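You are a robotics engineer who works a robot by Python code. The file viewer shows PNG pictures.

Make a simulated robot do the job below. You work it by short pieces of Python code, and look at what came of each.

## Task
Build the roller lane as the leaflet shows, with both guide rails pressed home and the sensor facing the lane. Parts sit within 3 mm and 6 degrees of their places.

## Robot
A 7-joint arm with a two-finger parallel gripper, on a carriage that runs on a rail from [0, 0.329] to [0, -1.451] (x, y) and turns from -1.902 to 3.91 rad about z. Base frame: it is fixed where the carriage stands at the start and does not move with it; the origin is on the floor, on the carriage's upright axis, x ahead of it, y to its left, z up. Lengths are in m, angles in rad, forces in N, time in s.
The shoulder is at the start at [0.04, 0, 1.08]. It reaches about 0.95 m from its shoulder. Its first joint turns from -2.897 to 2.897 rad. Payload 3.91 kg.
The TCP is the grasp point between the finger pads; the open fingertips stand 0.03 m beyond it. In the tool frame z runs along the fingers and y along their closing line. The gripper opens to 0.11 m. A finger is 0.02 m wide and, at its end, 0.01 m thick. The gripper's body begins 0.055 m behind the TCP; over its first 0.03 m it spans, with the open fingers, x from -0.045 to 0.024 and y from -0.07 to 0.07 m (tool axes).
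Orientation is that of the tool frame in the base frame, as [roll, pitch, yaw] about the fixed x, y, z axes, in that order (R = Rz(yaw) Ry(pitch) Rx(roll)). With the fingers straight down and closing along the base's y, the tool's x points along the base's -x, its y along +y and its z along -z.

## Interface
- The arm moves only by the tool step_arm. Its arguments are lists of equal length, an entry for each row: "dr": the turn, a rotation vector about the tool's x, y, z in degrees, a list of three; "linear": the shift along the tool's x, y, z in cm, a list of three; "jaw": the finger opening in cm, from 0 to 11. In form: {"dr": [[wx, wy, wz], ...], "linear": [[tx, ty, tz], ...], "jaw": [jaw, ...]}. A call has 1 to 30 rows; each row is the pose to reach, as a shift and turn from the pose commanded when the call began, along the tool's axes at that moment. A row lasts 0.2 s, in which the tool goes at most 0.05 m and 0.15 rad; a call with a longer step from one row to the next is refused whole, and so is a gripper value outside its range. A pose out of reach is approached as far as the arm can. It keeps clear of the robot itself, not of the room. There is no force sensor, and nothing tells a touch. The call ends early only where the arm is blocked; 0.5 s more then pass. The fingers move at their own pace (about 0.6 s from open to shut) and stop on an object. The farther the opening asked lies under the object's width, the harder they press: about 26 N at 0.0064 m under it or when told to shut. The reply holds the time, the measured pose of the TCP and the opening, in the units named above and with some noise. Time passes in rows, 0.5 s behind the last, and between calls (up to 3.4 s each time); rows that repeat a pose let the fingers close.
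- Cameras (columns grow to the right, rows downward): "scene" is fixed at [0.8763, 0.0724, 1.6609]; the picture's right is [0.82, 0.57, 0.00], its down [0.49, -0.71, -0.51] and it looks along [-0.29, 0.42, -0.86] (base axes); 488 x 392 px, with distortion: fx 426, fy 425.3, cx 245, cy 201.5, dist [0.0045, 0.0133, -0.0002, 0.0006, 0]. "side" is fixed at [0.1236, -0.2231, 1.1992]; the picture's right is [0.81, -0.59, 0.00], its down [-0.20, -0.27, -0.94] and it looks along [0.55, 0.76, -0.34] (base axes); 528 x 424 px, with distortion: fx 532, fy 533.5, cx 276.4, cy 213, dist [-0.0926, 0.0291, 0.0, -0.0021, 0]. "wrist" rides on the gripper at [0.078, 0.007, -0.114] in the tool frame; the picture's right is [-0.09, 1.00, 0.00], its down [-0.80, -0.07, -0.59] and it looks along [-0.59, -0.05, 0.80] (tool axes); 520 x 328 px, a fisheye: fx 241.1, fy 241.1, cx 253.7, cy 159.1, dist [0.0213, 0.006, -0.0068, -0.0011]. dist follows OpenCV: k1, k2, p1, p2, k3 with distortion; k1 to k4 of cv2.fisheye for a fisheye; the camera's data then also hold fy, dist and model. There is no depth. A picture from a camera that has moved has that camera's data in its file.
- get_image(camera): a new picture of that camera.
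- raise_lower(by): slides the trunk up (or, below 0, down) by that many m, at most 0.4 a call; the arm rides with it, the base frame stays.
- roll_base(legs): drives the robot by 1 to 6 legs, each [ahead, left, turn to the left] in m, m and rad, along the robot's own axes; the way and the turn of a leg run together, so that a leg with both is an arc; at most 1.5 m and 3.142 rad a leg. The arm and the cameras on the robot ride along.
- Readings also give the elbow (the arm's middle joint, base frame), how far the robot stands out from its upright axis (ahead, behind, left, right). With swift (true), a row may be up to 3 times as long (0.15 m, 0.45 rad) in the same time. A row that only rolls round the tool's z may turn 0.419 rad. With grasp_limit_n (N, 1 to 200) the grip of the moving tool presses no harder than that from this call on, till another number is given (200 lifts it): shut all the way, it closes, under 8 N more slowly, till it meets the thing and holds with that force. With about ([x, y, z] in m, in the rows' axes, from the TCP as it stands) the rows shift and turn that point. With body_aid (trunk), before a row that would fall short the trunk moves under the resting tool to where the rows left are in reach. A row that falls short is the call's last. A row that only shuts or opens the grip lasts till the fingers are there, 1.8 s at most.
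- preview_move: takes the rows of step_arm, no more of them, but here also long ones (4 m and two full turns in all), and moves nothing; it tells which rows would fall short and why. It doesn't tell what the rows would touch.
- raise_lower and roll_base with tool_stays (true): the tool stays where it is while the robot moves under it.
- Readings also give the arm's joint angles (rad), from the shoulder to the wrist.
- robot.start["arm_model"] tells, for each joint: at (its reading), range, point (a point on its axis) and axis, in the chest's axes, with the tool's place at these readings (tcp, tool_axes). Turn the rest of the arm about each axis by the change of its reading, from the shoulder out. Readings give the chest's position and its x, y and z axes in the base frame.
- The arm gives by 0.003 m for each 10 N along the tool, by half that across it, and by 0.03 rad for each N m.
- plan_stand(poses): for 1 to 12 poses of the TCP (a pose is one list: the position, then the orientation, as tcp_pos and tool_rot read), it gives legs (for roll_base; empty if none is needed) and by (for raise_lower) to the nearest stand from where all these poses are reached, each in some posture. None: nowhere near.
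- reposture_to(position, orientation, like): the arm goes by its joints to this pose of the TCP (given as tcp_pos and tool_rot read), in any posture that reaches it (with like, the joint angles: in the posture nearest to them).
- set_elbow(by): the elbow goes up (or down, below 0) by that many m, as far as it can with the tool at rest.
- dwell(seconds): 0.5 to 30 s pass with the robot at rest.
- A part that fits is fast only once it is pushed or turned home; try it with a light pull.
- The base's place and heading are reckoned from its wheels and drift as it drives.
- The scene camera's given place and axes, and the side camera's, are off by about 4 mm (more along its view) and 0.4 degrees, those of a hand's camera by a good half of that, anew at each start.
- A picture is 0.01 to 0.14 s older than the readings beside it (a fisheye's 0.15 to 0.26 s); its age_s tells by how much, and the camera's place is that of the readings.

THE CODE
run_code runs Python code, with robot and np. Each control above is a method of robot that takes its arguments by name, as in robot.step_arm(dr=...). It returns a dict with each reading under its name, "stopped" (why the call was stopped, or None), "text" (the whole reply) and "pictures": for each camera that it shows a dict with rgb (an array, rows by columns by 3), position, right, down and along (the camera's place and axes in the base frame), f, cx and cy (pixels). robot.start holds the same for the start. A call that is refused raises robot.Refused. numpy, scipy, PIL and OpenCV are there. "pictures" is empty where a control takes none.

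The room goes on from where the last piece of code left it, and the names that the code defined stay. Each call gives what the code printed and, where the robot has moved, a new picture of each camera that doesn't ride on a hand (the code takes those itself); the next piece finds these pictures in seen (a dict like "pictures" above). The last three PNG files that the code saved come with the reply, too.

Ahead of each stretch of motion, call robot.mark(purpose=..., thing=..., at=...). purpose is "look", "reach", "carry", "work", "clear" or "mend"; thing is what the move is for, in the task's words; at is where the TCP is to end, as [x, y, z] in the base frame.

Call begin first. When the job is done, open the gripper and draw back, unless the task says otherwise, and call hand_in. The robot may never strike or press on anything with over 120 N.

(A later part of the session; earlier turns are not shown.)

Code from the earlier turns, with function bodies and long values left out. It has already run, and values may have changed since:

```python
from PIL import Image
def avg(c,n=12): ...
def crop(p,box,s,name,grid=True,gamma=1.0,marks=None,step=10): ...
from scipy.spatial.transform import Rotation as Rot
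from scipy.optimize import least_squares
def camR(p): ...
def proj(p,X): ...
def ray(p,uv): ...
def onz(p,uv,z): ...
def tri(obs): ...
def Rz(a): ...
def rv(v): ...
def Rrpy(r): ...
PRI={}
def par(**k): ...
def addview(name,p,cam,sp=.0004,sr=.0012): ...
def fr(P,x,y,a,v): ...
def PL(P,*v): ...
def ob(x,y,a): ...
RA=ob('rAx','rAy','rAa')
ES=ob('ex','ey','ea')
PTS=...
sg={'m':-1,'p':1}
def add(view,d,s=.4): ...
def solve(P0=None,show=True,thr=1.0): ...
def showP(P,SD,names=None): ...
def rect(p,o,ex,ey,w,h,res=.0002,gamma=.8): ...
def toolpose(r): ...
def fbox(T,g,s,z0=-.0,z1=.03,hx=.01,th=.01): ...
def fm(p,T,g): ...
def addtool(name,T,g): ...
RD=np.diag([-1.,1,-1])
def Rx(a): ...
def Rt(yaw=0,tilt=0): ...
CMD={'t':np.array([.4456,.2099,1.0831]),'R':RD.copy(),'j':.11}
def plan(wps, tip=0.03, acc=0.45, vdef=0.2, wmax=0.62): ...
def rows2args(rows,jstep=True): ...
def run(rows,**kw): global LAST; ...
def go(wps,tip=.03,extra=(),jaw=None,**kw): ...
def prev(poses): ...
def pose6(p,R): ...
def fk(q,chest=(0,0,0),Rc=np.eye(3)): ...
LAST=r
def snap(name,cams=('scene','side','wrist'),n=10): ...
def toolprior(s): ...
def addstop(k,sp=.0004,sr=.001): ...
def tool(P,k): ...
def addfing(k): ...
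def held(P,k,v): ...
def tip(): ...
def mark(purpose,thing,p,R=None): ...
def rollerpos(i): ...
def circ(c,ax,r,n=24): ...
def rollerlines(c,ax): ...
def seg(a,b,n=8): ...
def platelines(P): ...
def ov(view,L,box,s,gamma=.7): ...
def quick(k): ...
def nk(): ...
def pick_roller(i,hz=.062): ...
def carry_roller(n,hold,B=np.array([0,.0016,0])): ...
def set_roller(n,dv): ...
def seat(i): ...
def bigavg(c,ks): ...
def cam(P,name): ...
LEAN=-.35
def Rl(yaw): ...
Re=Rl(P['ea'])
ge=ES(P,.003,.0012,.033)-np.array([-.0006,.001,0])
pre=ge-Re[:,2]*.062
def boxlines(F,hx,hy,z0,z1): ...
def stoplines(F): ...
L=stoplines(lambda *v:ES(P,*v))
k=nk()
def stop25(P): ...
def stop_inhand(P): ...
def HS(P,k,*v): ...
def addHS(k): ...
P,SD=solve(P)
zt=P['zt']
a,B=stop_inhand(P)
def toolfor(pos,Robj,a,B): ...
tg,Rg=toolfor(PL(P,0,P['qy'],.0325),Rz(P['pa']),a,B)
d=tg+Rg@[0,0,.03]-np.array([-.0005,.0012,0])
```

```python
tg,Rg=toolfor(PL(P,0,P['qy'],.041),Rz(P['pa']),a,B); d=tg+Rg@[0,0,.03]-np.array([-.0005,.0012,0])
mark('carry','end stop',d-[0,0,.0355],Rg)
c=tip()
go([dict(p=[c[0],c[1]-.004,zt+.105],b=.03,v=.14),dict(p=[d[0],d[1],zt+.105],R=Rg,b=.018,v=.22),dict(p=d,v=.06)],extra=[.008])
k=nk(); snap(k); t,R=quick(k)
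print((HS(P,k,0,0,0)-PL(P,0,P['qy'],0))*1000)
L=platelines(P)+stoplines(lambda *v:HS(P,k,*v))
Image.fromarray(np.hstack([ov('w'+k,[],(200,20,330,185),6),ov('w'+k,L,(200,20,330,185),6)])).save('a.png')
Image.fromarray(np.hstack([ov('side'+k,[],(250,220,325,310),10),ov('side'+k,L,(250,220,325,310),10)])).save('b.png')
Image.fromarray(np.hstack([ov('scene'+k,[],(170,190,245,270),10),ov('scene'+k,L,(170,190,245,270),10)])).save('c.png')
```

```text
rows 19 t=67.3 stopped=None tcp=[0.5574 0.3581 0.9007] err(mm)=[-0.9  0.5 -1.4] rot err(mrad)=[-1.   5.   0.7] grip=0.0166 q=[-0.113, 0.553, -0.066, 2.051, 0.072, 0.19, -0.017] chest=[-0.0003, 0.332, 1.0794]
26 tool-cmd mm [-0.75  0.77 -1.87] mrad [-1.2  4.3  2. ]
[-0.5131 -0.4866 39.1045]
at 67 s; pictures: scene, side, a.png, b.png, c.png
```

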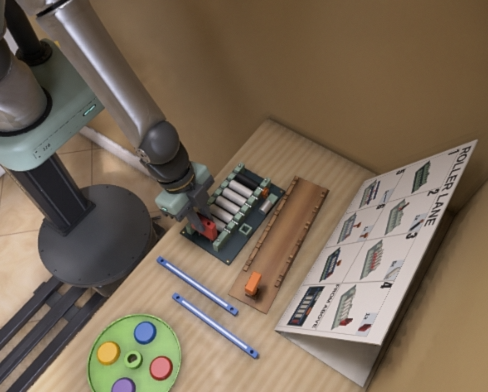

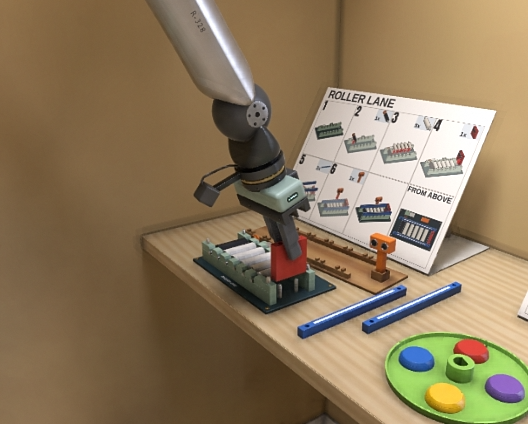

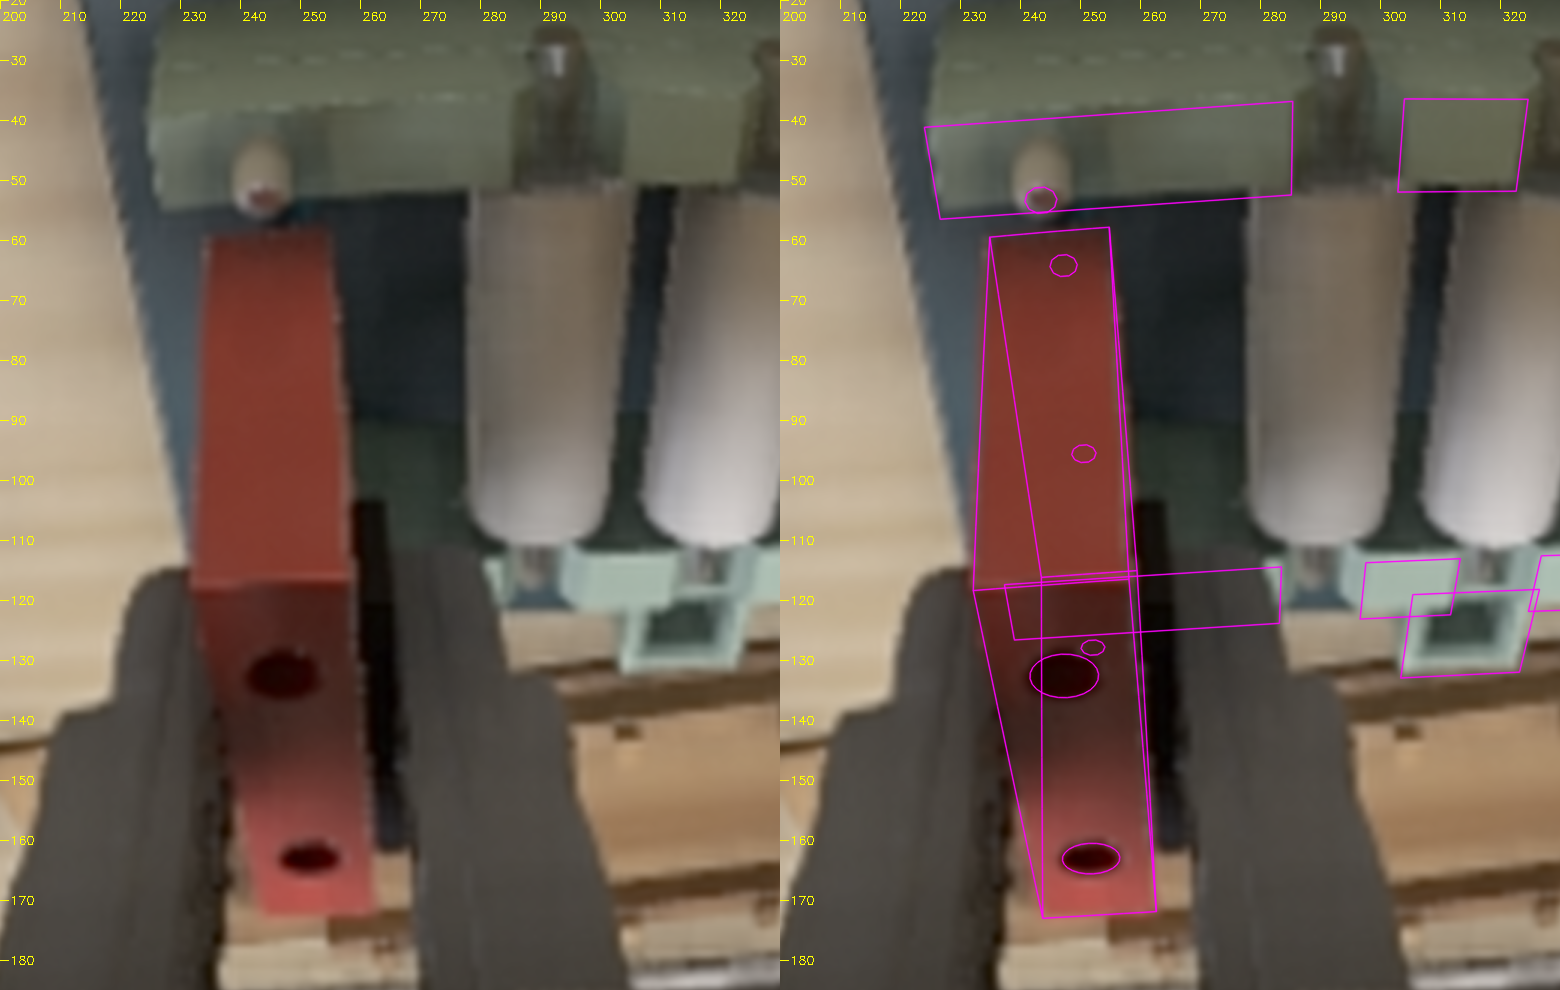

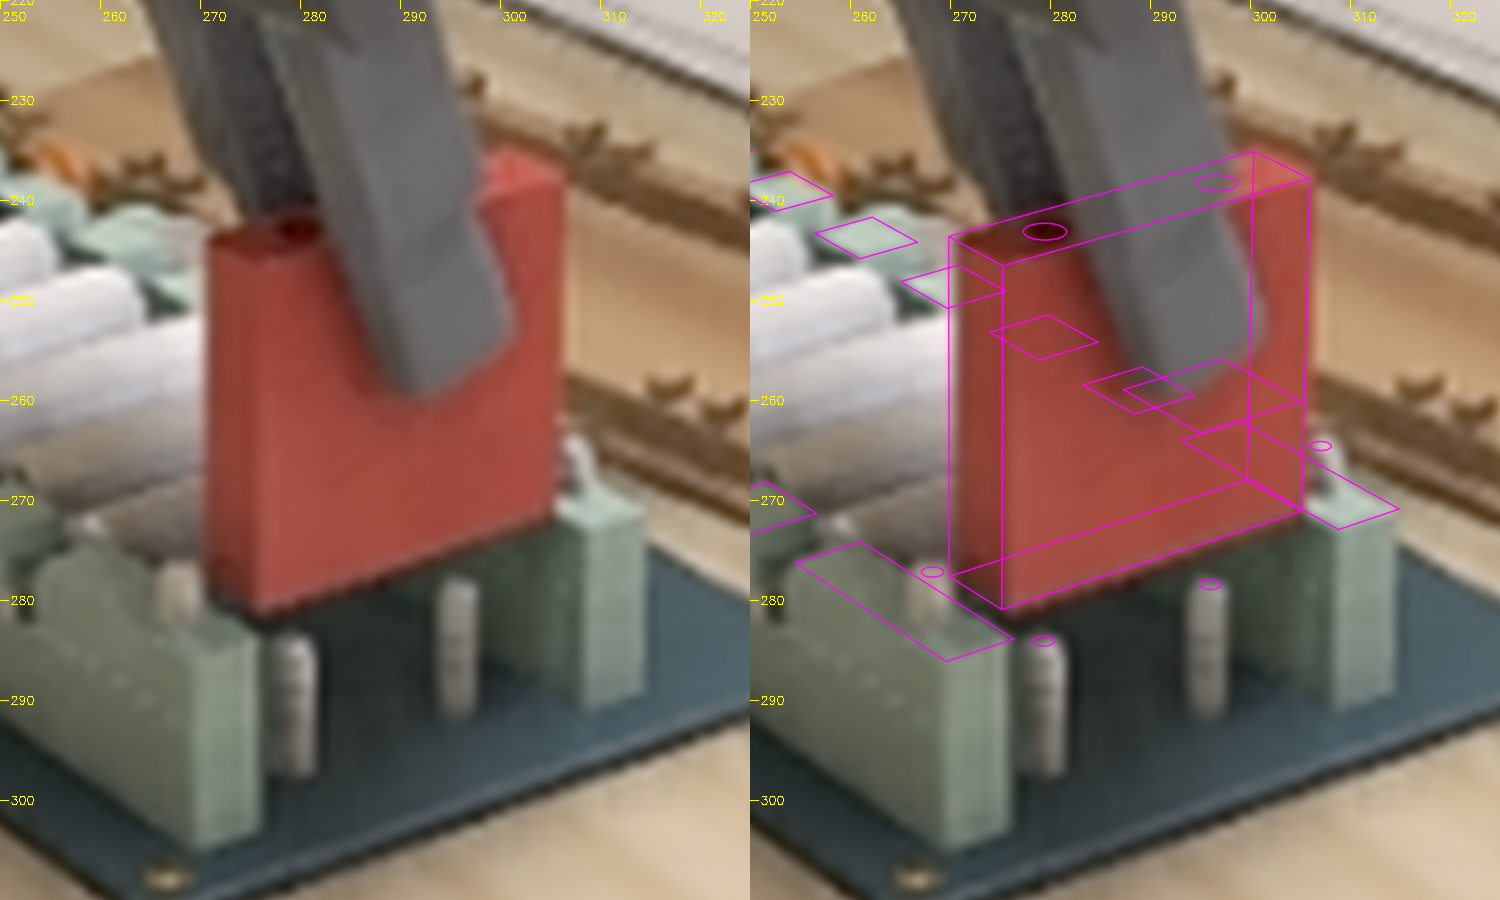

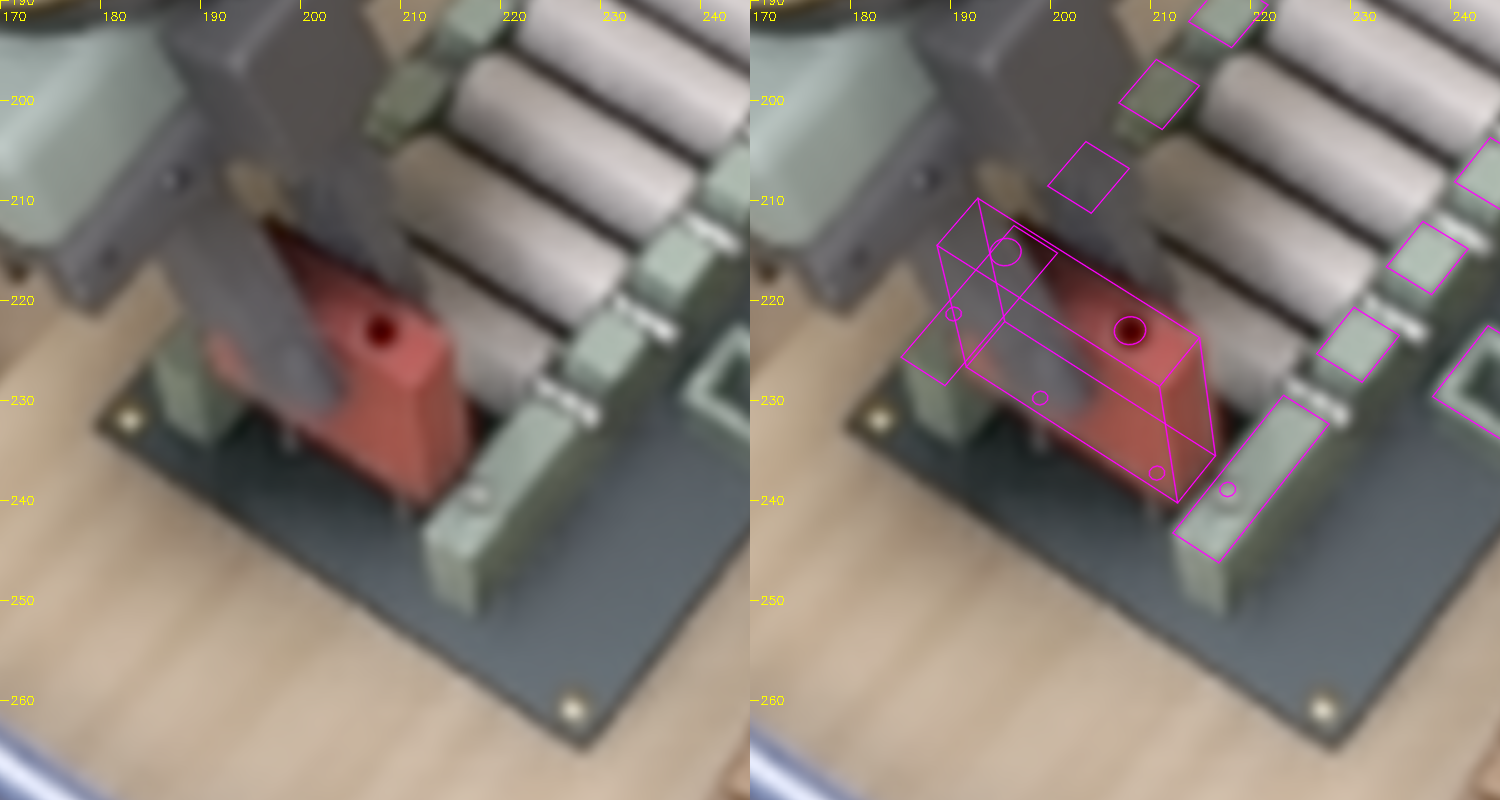

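```python
addstop('26',sp=.0006,sr=.0012); addHS('26')
add('w26',dict(P1=(243.8,53.1),Wmpmt=(226.3,55.4),Wmmmt=(224.3,40.2),n6mpm=(285.5,51.4),n6mpp=(303.6,51),n5pmm=(313.5,112),n5ppm=(312,121.2),Kpm=(303.3,132),Kpp=(323,131.3)),.45)
add('side26',dict(hs26mpb=(270.3,278.2),hs26mmb=(276,281.6),hs26pmb=(305.6,271.4),hs26mpt=(270.4,243.8),hs26mmt=(275.7,246.5),hs26pmt=(306.6,237.6),hs26ppt=(300.6,234.7),hs26Hm=(279.8,243),Q1=(279.3,284.1),Q2=(295.8,278.3)),.35)
add('scene26',dict(hs26Hp=(208,223.1),hs26pmt=(211,228.8),hs26ppt=(215.2,223.8),hs26pmb=(212.6,240.5),hs26ppb=(217.2,235.3)),.35)
add('w26h',dict(hs26Hm=(247.1,132.5),hs26Hp=(251.4,163.0)),.3)
P,SD=solve(P); showP(P,SD,'zt px py pa qx qy hq hp eh el ew ghx ghy ghz gha ghr ghp'.split()); zt=P['zt']
for s in(-1,1): print((HS(P,'26',s*P['qx'],0,0)-PL(P,s*P['qx'],P['qy'],0))*1000,(HS(P,'26',s*P['qx'],0,P['eh'])-PL(P,s*P['qx'],P['qy'],0))*1000)
Image.fromarray(ov('w26',platelines(P),(205,5,470,150),6)).save('a.png')
```

```text
rms 0.30005287168777195 [('side0', 'R4m', [-1.5, 0.2]), ('w0h', 'F0mmi', [0.1, -1.2]), ('w2', 'Nmp', [-0.7, -1.0]), ('w2', 'R2m', [0.2, -1.0]), ('w3', 'Wpppt', [-1.1, -0.3]), ('w3', 'Wpmpb', [1.1, -0.6])]
zt=799.6±0.6; px=564.4±0.3; py=448.4±0.2; pa=0.5±1.2; qx=16.0±0.1; qy=-91.2±0.2; hq=27.3±0.4; hp=5.7±0.4; eh=55.6±0.3; el=28.5±0.1; ew=6.8±0.1; ghx=-0.0±0.2; ghy=-0.4±0.6; ghz=-0.1±0.2; gha=-5.7±6.4; ghr=0.1±3.6; ghp=-1.3±2.3
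[ 0.2925 -0.8271 39.0415] [ 0.4047 -0.7973 94.6735]
[ 0.2922 -0.7317 38.9768] [ 0.4044 -0.702  94.6088]
at 67 s; pictures: a.png
```

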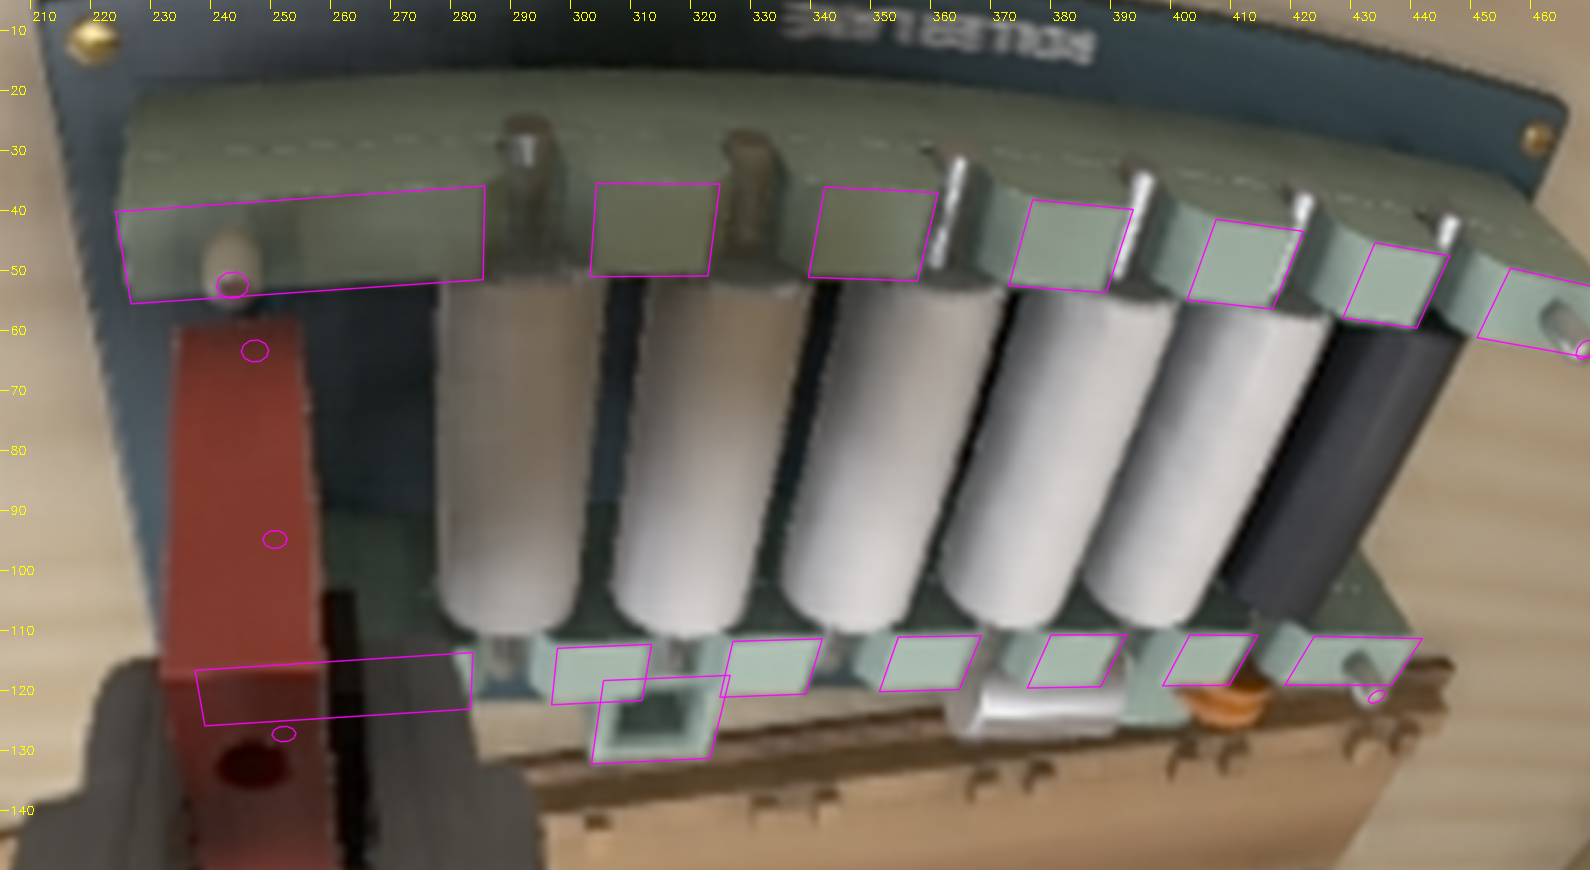

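```python
c=tip()
go([dict(p=c+[-.0003,.0008,-.007],v=.04,b=.002),dict(p=c+[-.0003,.0008,-.018],v=.025)])
k=nk(); snap(k); t,R=quick(k)
print((HS(P,k,0,0,0)-PL(P,0,P['qy'],0))*1000)
L=platelines(P)+stoplines(lambda *v:HS(P,k,*v))
Image.fromarray(np.hstack([ov('w'+k,[],(200,20,330,185),6),ov('w'+k,L,(200,20,330,185),6)])).save('a.png')
Image.fromarray(np.hstack([ov('side'+k,[],(250,220,325,310),10),ov('side'+k,L,(250,220,325,310),10)])).save('b.png')
```

```text
rows 4 t=68.4 stopped=None tcp=[0.557  0.3587 0.882 ] err(mm)=[-1.   0.3 -2.1] rot err(mrad)=[-1.   5.   0.7] grip=0.0166 q=[-0.108, 0.593, -0.059, 2.053, 0.075, 0.15, -0.019] chest=[-0.0002, 0.3321, 1.0794]
27 tool-cmd mm [-1.08  0.73 -2.16] mrad [-1.1  3.9  1.7]
[-0.7735  0.1547 20.5925]
at 68 s; pictures: scene, side, a.png, b.png
```

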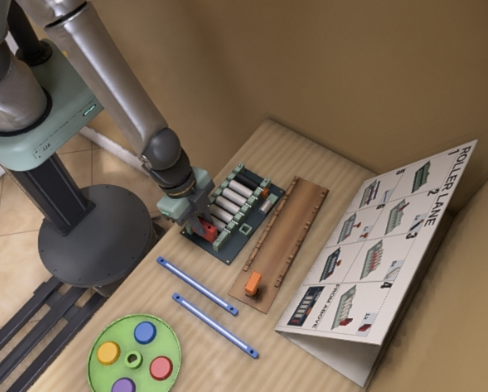

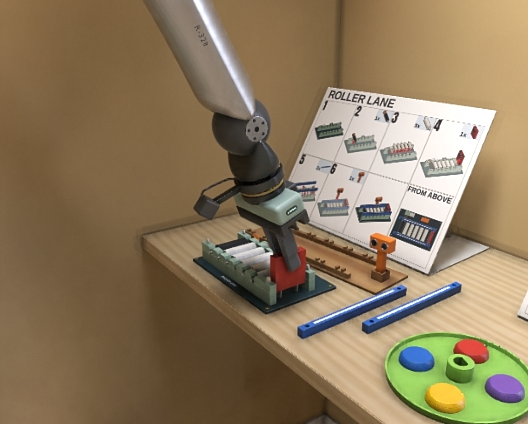

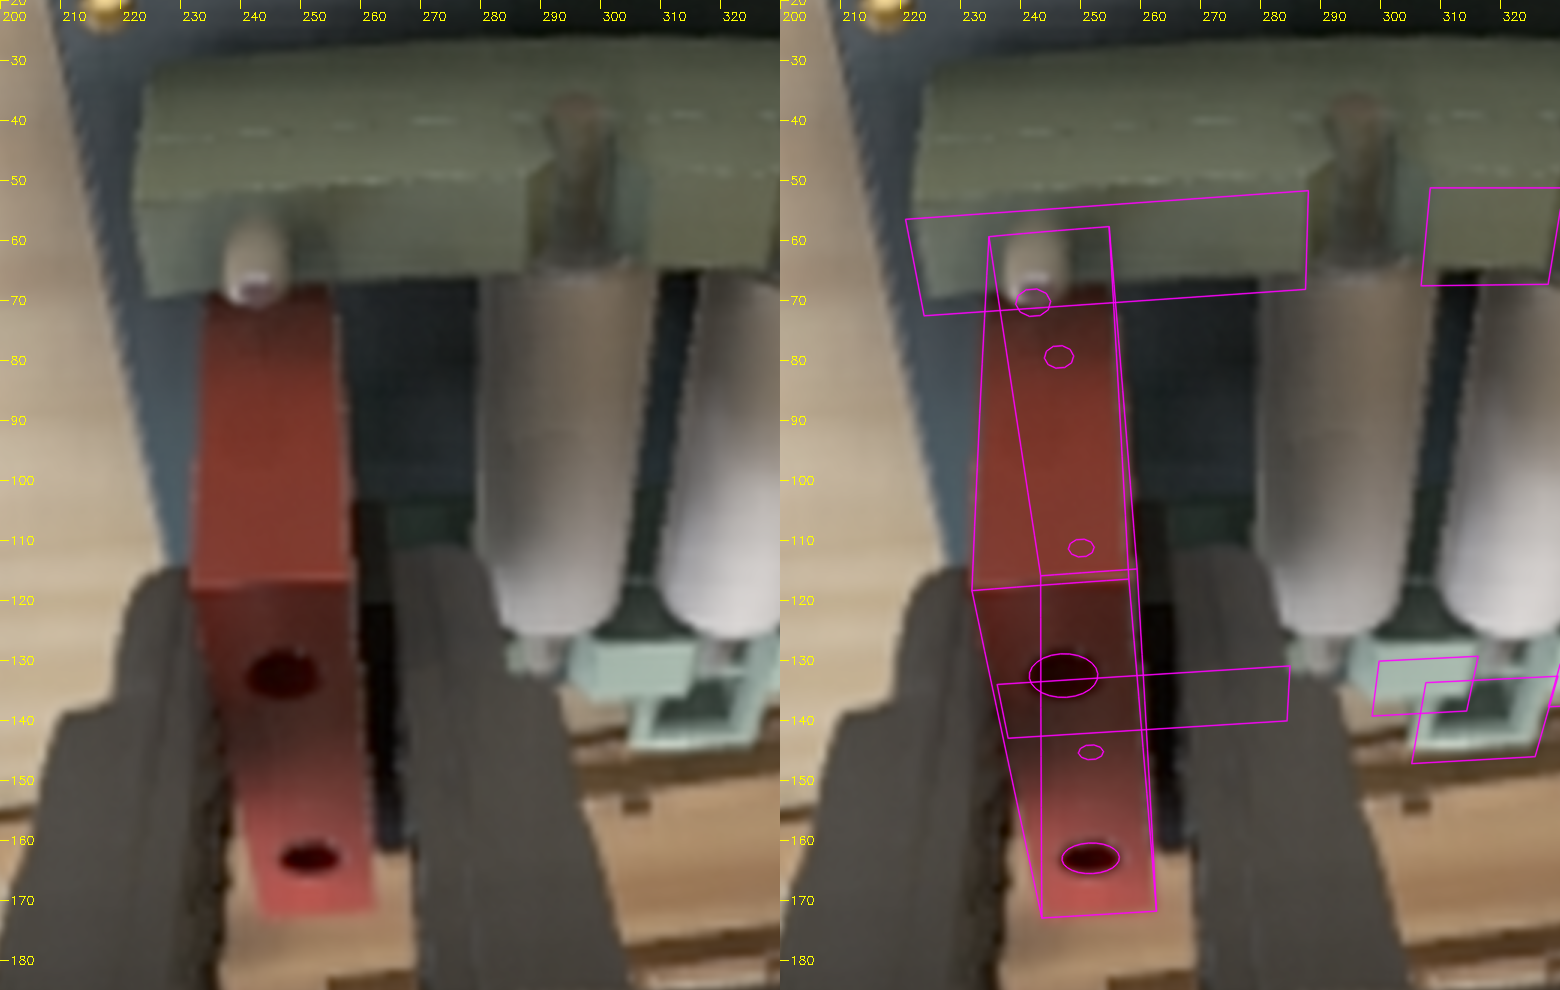

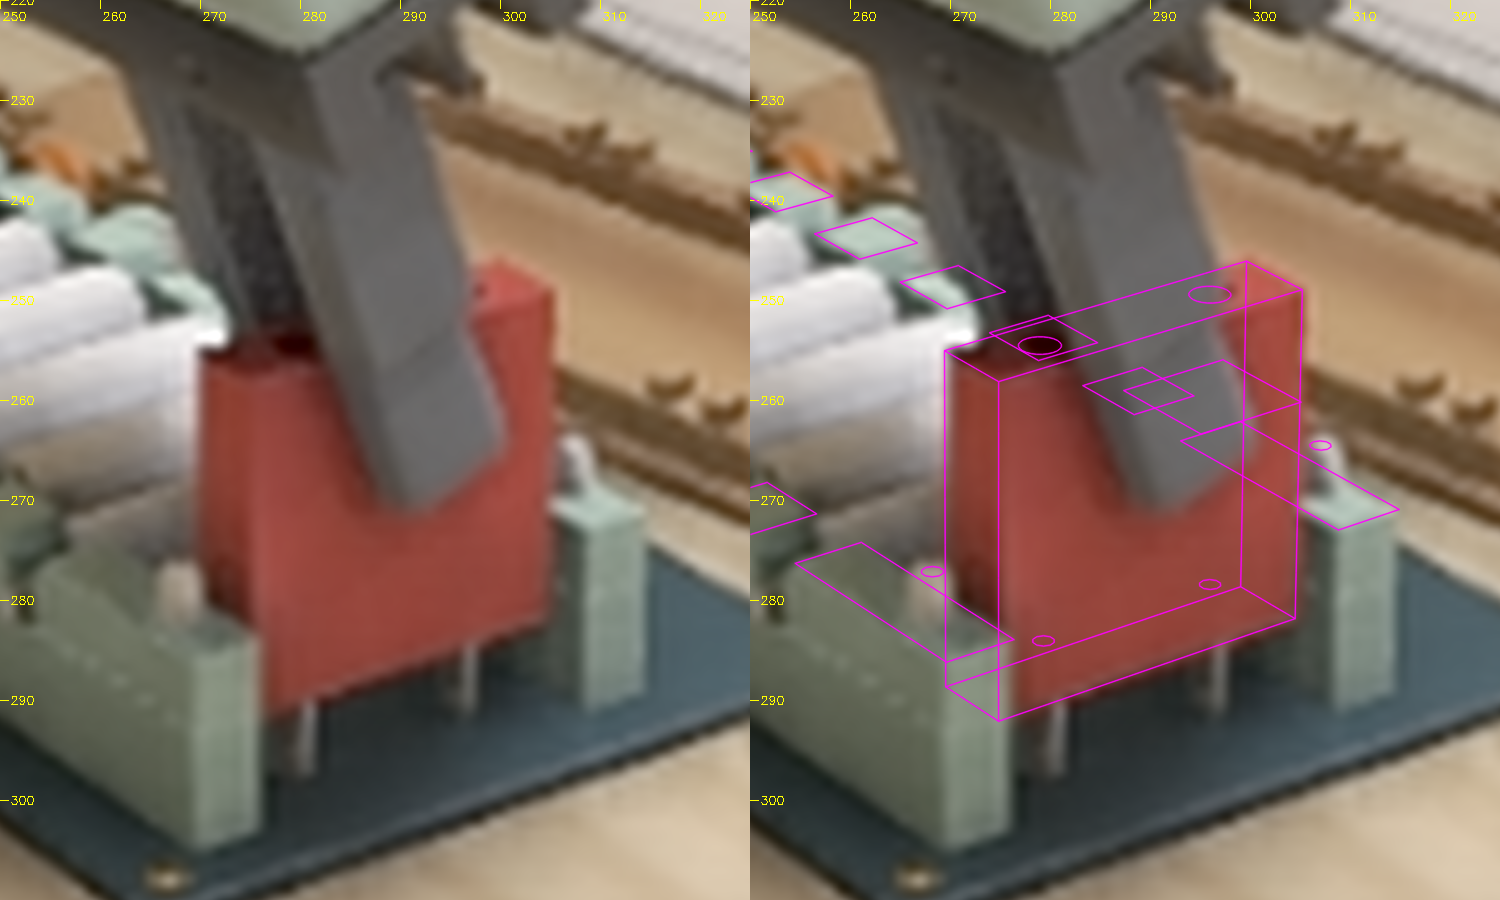

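```python
p=tip()+[0,0,-.0168]
mark('carry','end stop',p)
go([dict(p=p,v=.03)])
k=nk(); snap(k,n=6); t,R=quick(k); print((HS(P,k,0,0,0)-PL(P,0,P['qy'],0))*1000)
z=(HS(P,k,0,0,0)-PL(P,0,P['qy'],0))[2]
if z<.0072 and not LAST['stopped']:
    p2=p-CMD['R'][:,2]*.02+[-.004,0,.028]
    mark('clear','end stop',p2)
    run([(CMD['t'],CMD['R'],.0235)]+[(a_,b_,.0235) for a_,b_,c_ in plan([dict(p=p2,v=.12)])])
    k=nk(); snap(k); quick(k)
L=platelines(P)+stoplines(lambda *v:PL(P,v[0],v[1]+P['qy'],v[2]+P['hp']))
Image.fromarray(np.hstack([ov('w'+k,[],(200,10,330,175),6),ov('w'+k,L,(200,10,330,175),6)])).save('a.png')
Image.fromarray(np.hstack([ov('side'+k,[],(250,220,325,310),10),ov('side'+k,L,(250,220,325,310),10)])).save('b.png')
```

```text
rows 4 t=69.4 stopped=None tcp=[0.5586 0.3592 0.868 ] err(mm)=[0.6 0.8 0.7] rot err(mrad)=[0.9 4.  3.4] grip=0.0166 q=[-0.098, 0.628, -0.047, 2.051, 0.077, 0.115, -0.021] chest=[-0.0005, 0.332, 1.0794]
28 tool-cmd mm [-0.16  1.03  0.14] mrad [1.8 2.8 3.2]
[0.2156 0.6385 6.0861]
rows 5 t=71.0 stopped=None tcp=[0.5472 0.3583 0.9128] err(mm)=[ 0.1 -0.1 -1.3] rot err(mrad)=[-0.   4.   3.1] grip=0.0232 q=[-0.119, 0.508, -0.07, 2.087, 0.07, 0.201, -0.014] chest=[-0.0003, 0.332, 1.0794]
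29 tool-cmd mm [ 0.14  0.27 -1.41] mrad [0.  3.7 2.4]
at 71 s; pictures: scene, side, a.png, b.png
```

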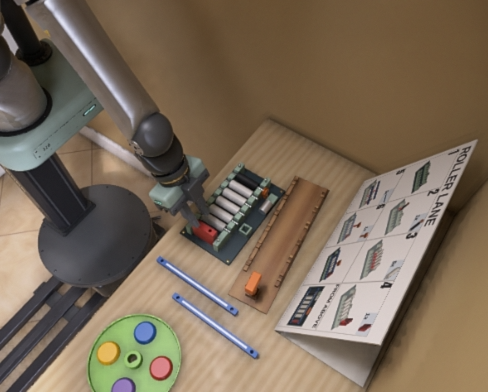

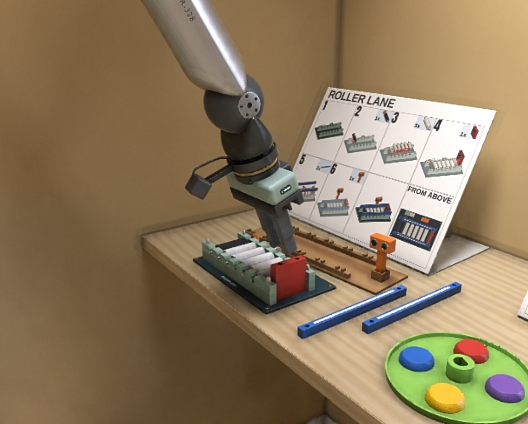

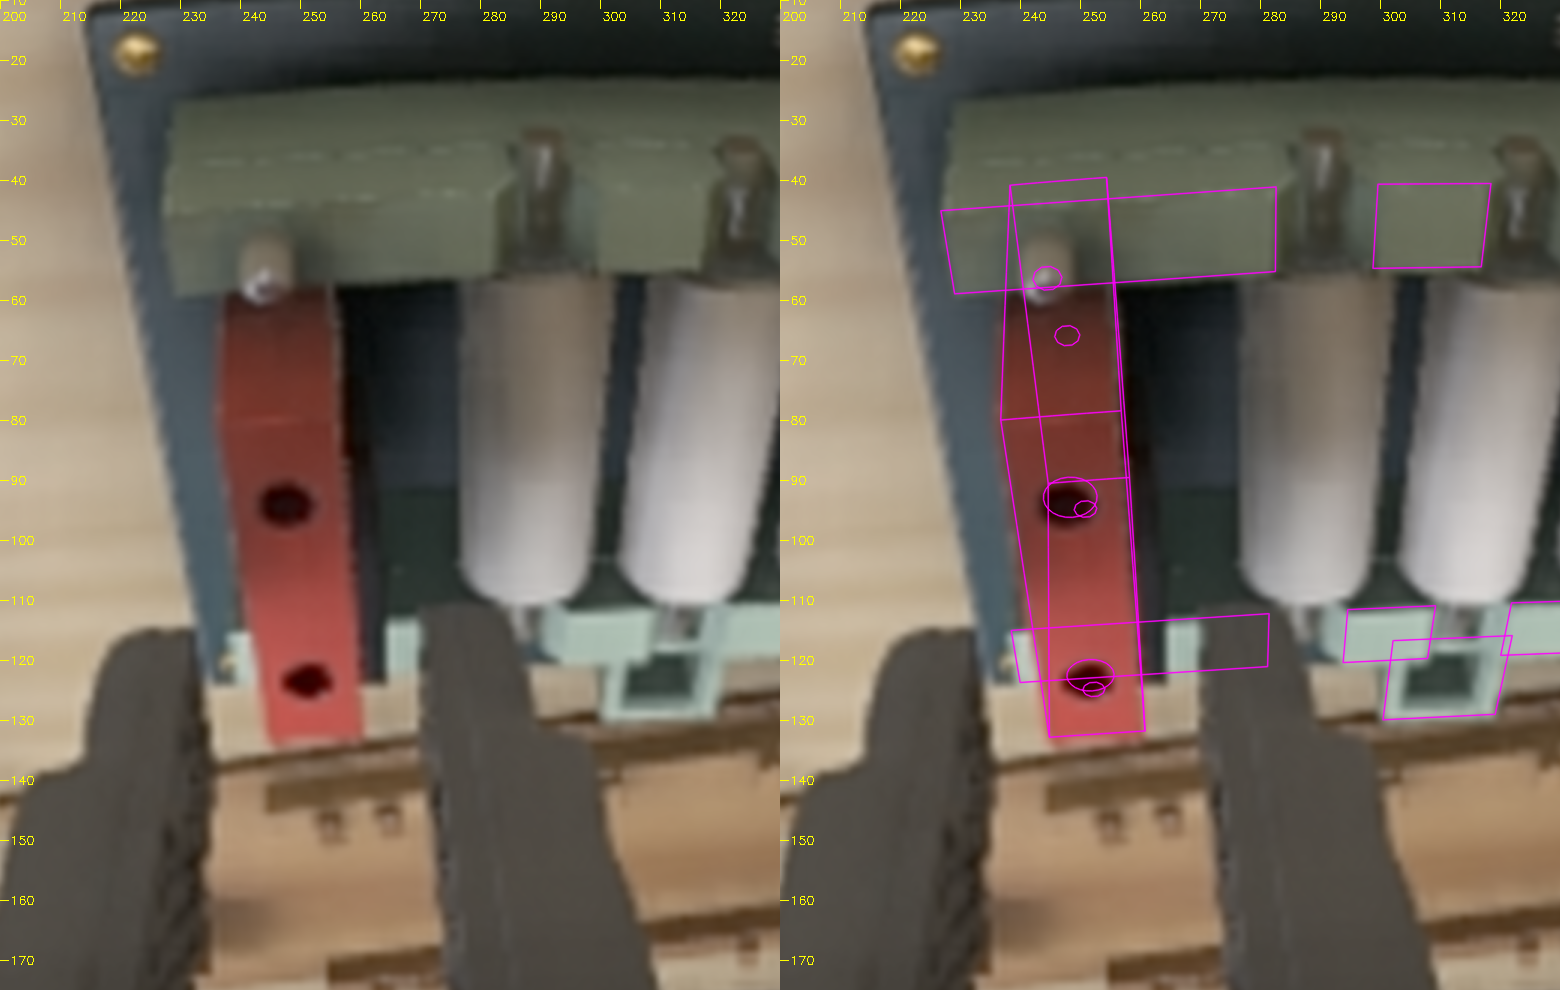

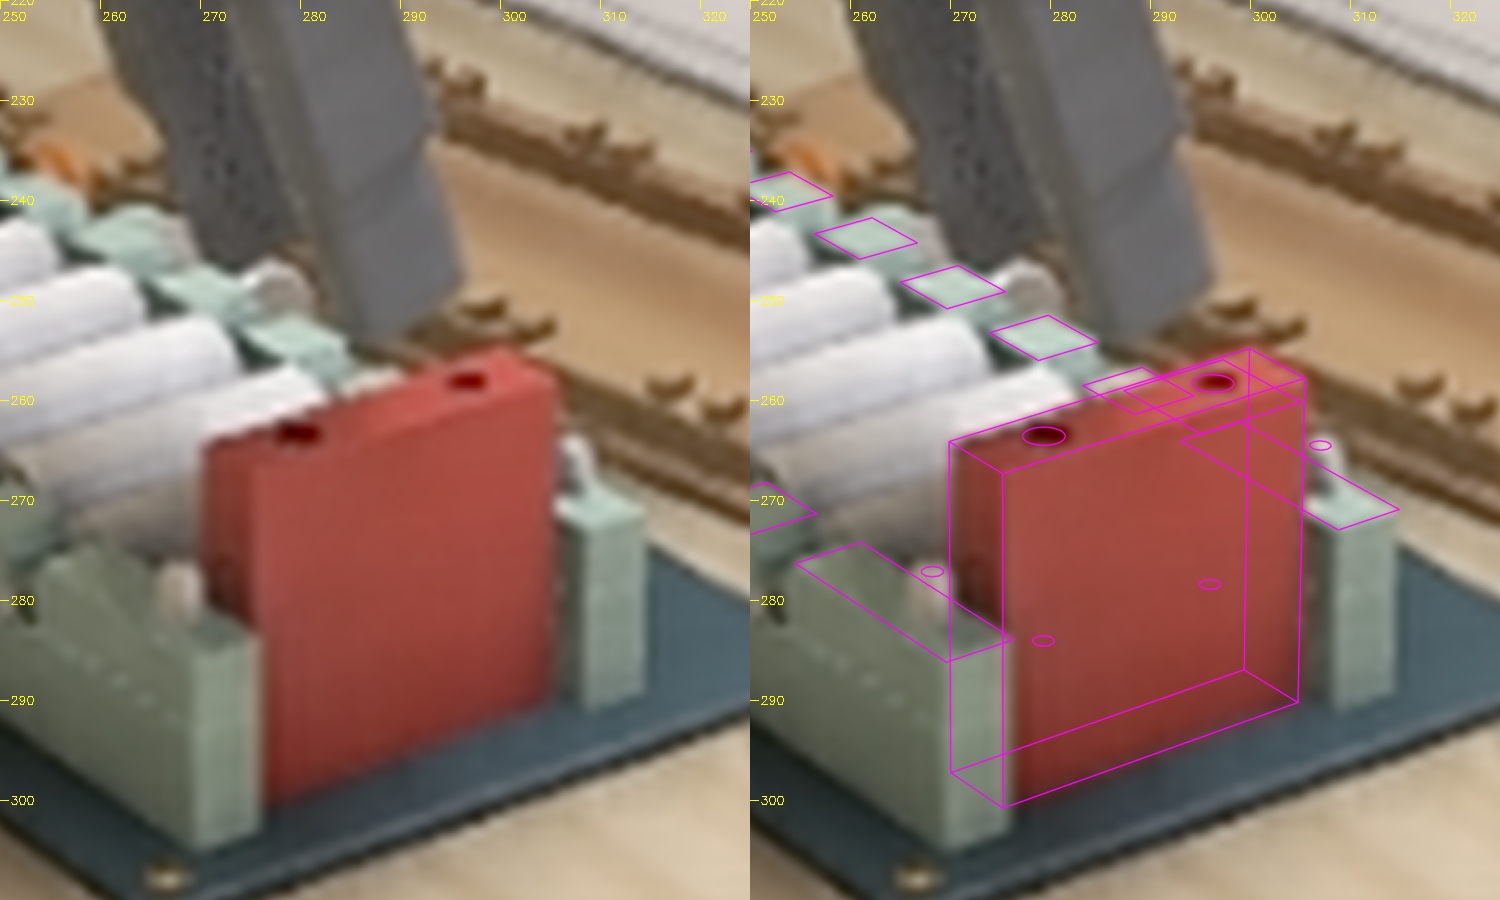

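```python
print('dish edge',onz(cam(P,'scene0'),[(180.5,352),(176,337),(165,322)],zt+.012), 'tip',tip())
OFF=.018
g=RA(P,-OFF,0,.0037)-np.array([-.0004,.0011,0]); Rr=Rt(P['rAa'])
mark('reach','guide rail',g,Rr)
go([dict(p=[g[0],g[1],zt+.082],R=Rr,j=.028,b=.04),dict(p=g+[0,0,.02],b=.004),dict(p=g,v=.06)],extra=[.004])
k=nk(); snap(k); t,R=quick(k)
def raillines(F):
    L=boxlines(F,P['rl'],P['rw'],0,P['rh'])+[circ(F(s*P['pl'],0,P['rh']),F(0,0,1)-F(0,0,0),.0032) for s in(-1,1)]
    return L
L=raillines(lambda *v:RA(P,*v))
Image.fromarray(np.hstack([ov('w'+k,[],(200,0,300,195),6),ov('w'+k,L,(200,0,300,195),6)])).save('a.png')
```

```text
dish edge [[0.6747 0.1349 0.8116]
 [0.6496 0.1517 0.8116]
 [0.613  0.1619 0.8116]] tip [0.5574 0.3585 0.8859]
rows 9 t=73.4 stopped=None tcp=[0.5974 0.2583 0.8323] err(mm)=[ 0.7  1.  -1. ] rot err(mrad)=[ 1.6 -1.   4.5] grip=0.0111 q=[0.106, 0.859, -0.037, 1.63, 0.049, 0.653, -0.175] chest=[-0.0003, 0.332, 1.0794]
30 tool-cmd mm [-0.03  1.33 -1.06] mrad [ 1.6 -1.4  5. ]
at 73 s; pictures: scene, side, a.png
```

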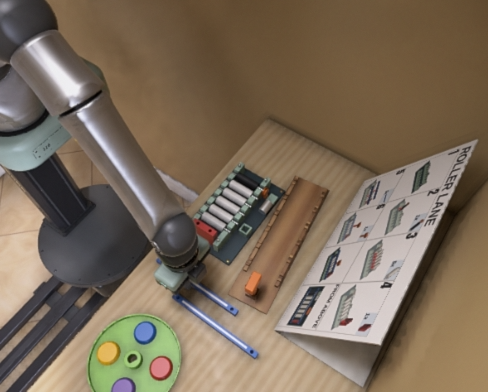

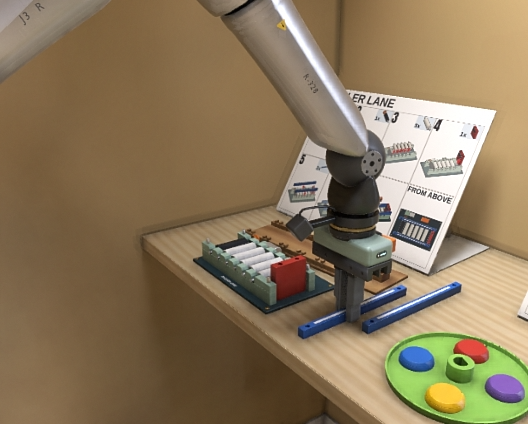

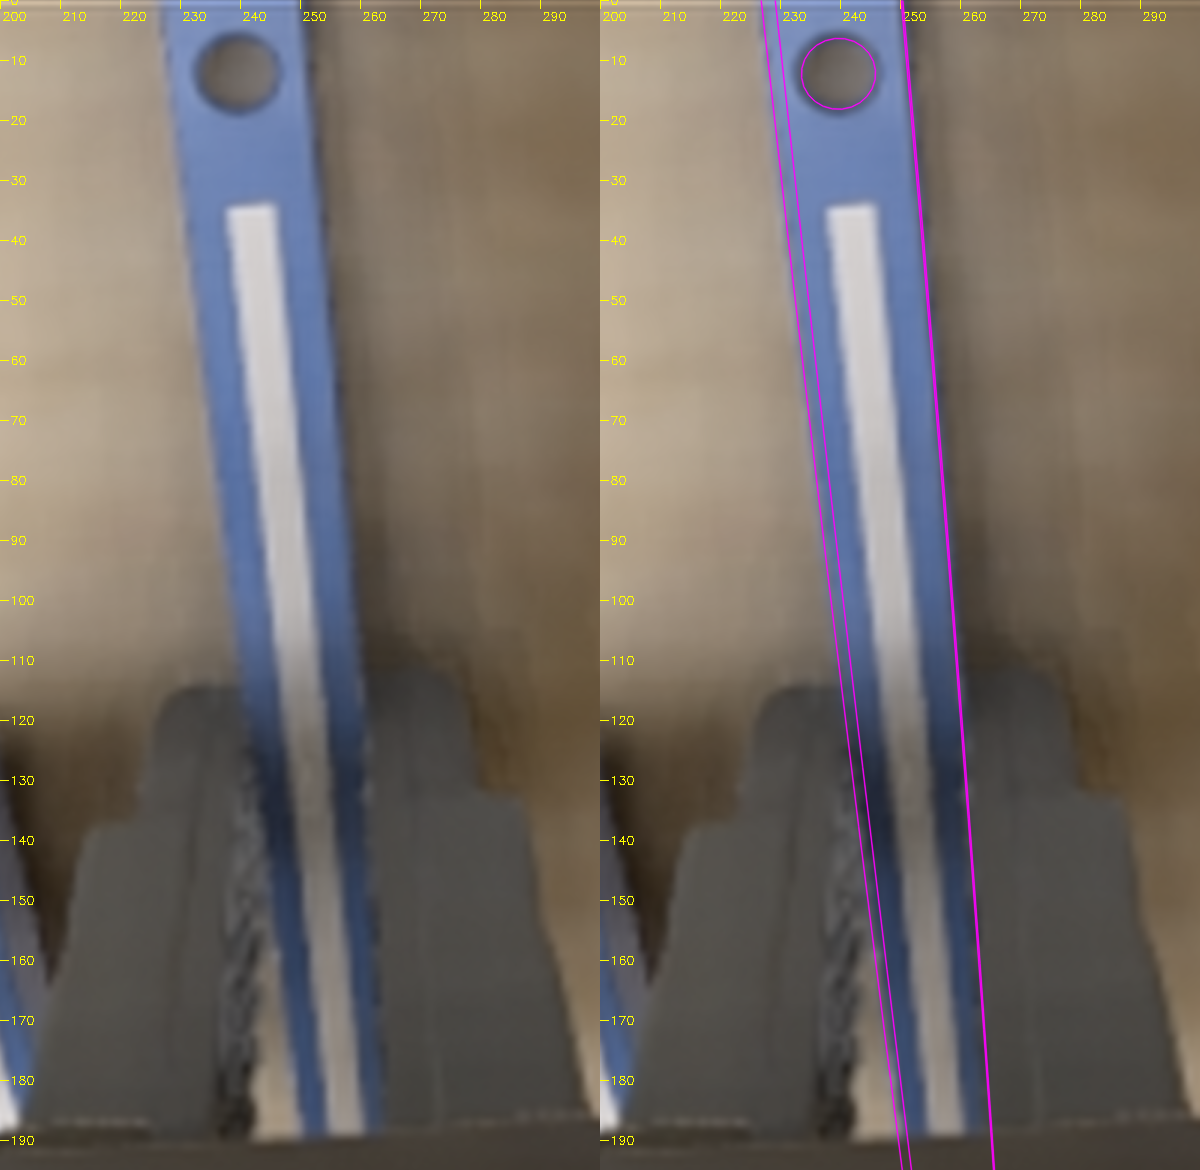

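```python
from scipy.ndimage import map_coordinates, gaussian_filter1d
def samp(c,X):
    uv=proj(c,X.reshape(-1,3)); im=c['f32']
    return np.stack([map_coordinates(im[...,i],[uv[:,1],uv[:,0]],order=3,mode='nearest') for i in range(3)],-1).reshape(X.shape[:-1]+(3,))
def subpk(g,x):
    i=int(np.argmax(g)); i=min(max(i,1),len(g)-2); d=g[i-1]-2*g[i]+g[i+1]
    return x[i]+(x[1]-x[0])*(.5*(g[i-1]-g[i+1])/d if d<0 else 0)
def rail_inhand(k,kg):
    # top plane of the rail in the tool frame: the table plane + rh at the grasp stop kg
    tg_,Rg_=tool(P,kg); n=Rg_.T@[0,0,1.]; h=P['zt']+P['rh']-tg_[2]
    zf=lambda x,y:(h-n[0]*x-n[1]*y)/n[2]
    c=cam(P,'w'+k+'h'); t,R=tool(P,k)
    W=lambda x,y:t+np.stack(np.broadcast_arrays(x,y,zf(x,y)),-1)@R.T
    ys=np.arange(-.005,.005,.00005); xs=np.arange(-.036,.058,.002); cy=[]
    for x in xs:
        pr=samp(c,W(x+np.linspace(-.001,.001,5)[:,None],ys[None,:])).mean(0); s=gaussian_filter1d(pr[:,0],3,order=1)
        cy.append((subpk(s,ys)+subpk(-s,ys))/2)
    m,b0=np.polyfit(xs,cy,1); res=np.std(cy-np.polyval([m,b0],xs))
    x0=.074;y0=m*x0+b0
    for it in range(3):
        an=np.linspace(0,2*np.pi,36,endpoint=False); rr=np.arange(.0026,.0046,.00004); E=[]
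        for a_ in an:
            pr=samp(c,W(x0+rr*np.cos(a_),y0+rr*np.sin(a_))); r_=subpk(gaussian_filter1d(pr[:,2],3,order=1),rr); E.append((x0+r_*np.cos(a_),y0+r_*np.sin(a_)))
        E=np.array(E); s=least_squares(lambda q:(np.hypot(E[:,0]-q[0],E[:,1]-q[1])-q[2])*1e4,[x0,y0,.0036],loss='soft_l1',x_scale=1e-4); x0,y0,r0=s.x
    print(f'strip slope {m*1000:.1f} mrad, y(0)={b0*1000:.2f}, res {res*1000:.2f}; hole {x0*1000:.2f},{y0*1000:.2f} (line {1000*(m*x0+b0):.2f}) r={r0*1000:.2f}; top z {zf(0,0)*1000:.1f}')
    H=np.array([x0,m*x0+b0,zf(x0,y0)]); F=np.array([x0-.184,m*(x0-.184)+b0,zf(x0-.184,0)]); ex=(F-H)/np.linalg.norm(F-H); ez=n-ex*(n@ex); ez/=np.linalg.norm(ez)
    return (H+F)/2-ez*P['rh'],np.array([ex,np.cross(ez,ex),ez]).T
ra,rB=rail_inhand('30','30'); KG='30'
def rail_target(w,h): return toolfor(PL(P,w*P['wx'],0,h),Rz(P['pa']-np.pi/2),ra,rB)
tg,Rg=rail_target(1,.0505); d=tg+Rg@[0,0,.03]-np.array([-.0004,.0011,-.0004]); print(d-[0,0,zt])
c=tip()
wps=[dict(p=[c[0],c[1],zt+.1],b=.025,v=.16),dict(p=[d[0],d[1],zt+.1],R=Rg,b=.018,v=.2),dict(p=d,v=.06)]
rows=plan(wps)
for r_ in rows:
    pts=np.array([r_[0]+r_[1]@(ra+rB@[x,0,0]) for x in np.linspace(-.104,.104,40)])
    ds=np.hypot(pts[:,0]-.7204,pts[:,1]-.3125).min(); de=np.hypot(np.maximum(abs(pts[:,0]-.5644)-.029,0),np.maximum(abs(pts[:,1]-.357)-.009,0)).min()
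    print(f'h={1000*(pts[:,2].min()-zt):.0f} sensor {ds*1000:.0f} stop {de*1000:.0f}',end=' | ')
```

```text
strip slope 1.3 mrad, y(0)=-0.10, res 0.07; hole 74.36,0.09 (line -0.00) r=3.78; top z 19.5
[0.6019 0.4649 0.0535]
h=10 sensor 56 stop 91 | h=36 sensor 56 stop 91 | h=68 sensor 56 stop 91 | h=94 sensor 55 stop 75 | h=97 sensor 53 stop 50 | h=97 sensor 51 stop 25 | h=97 sensor 50 stop 1 | h=97 sensor 49 stop 0 | h=97 sensor 50 stop 0 | h=97 sensor 52 stop 5 | h=97 sensor 57 stop 15 | h=97 sensor 65 stop 22 | h=97 sensor 76 stop 25 | h=97 sensor 89 stop 24 | h=97 sensor 104 stop 19 | h=94 sensor 116 stop 12 | h=80 sensor 122 stop 8 | h=68 sensor 122 stop 8 | h=56 sensor 122 stop 8 | h=51 sensor 122 stop 8 |
at 73 s; pictures: none, as the robot has not moved
```

```python
mark('carry','guide rail',d-[0,0,.013],Rg)
go(wps,extra=[.004])
k=nk(); snap(k); t,R=quick(k)
def HR(P,k,*v): return held(P,k,ra+rB@np.array(v))
def railoff(k,w):
    for s in(1,-1): print('end',s,(HR(P,k,-s*P['pl'],0,0)-PL(P,w*P['wx'],s*P['pl'],0))*1000)
railoff(k,1)
L=platelines(P)+raillines(lambda *v:HR(P,k,*v))
ov_=ov('w'+k,[],(140,0,400,195),6); Image.fromarray(ov_).save('a.png')
Image.fromarray(ov('w'+k,L,(140,0,400,195),6)).save('b.png')
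Image.fromarray(np.vstack([np.hstack([ov('side'+k,[],(230,205,325,285),8),ov('side'+k,L,(230,205,325,285),8)]),np.hstack([ov('scene'+k,[],(185,175,280,255),8),ov('scene'+k,L,(185,175,280,255),8)])])).save('c.png')
```

```text
rows 21 t=77.8 stopped=None tcp=[0.6009 0.4653 0.8832] err(mm)=[-1.   0.3  0.1] rot err(mrad)=[ 1.5 -1.   1.4] grip=0.0111 q=[-0.494, 0.831, -0.382, 1.576, 0.389, 0.806, 1.522] chest=[-0.0002, 0.3321, 1.0794]
31 tool-cmd mm [-1.13  1.02 -0.93] mrad [ 1.4 -2.2  2.4]
end 1 [-0.8328 -0.0398 50.0668]
end -1 [-0.3981 -0.0389 49.8174]
at 78 s; pictures: scene, side, a.png, b.png, c.png
```

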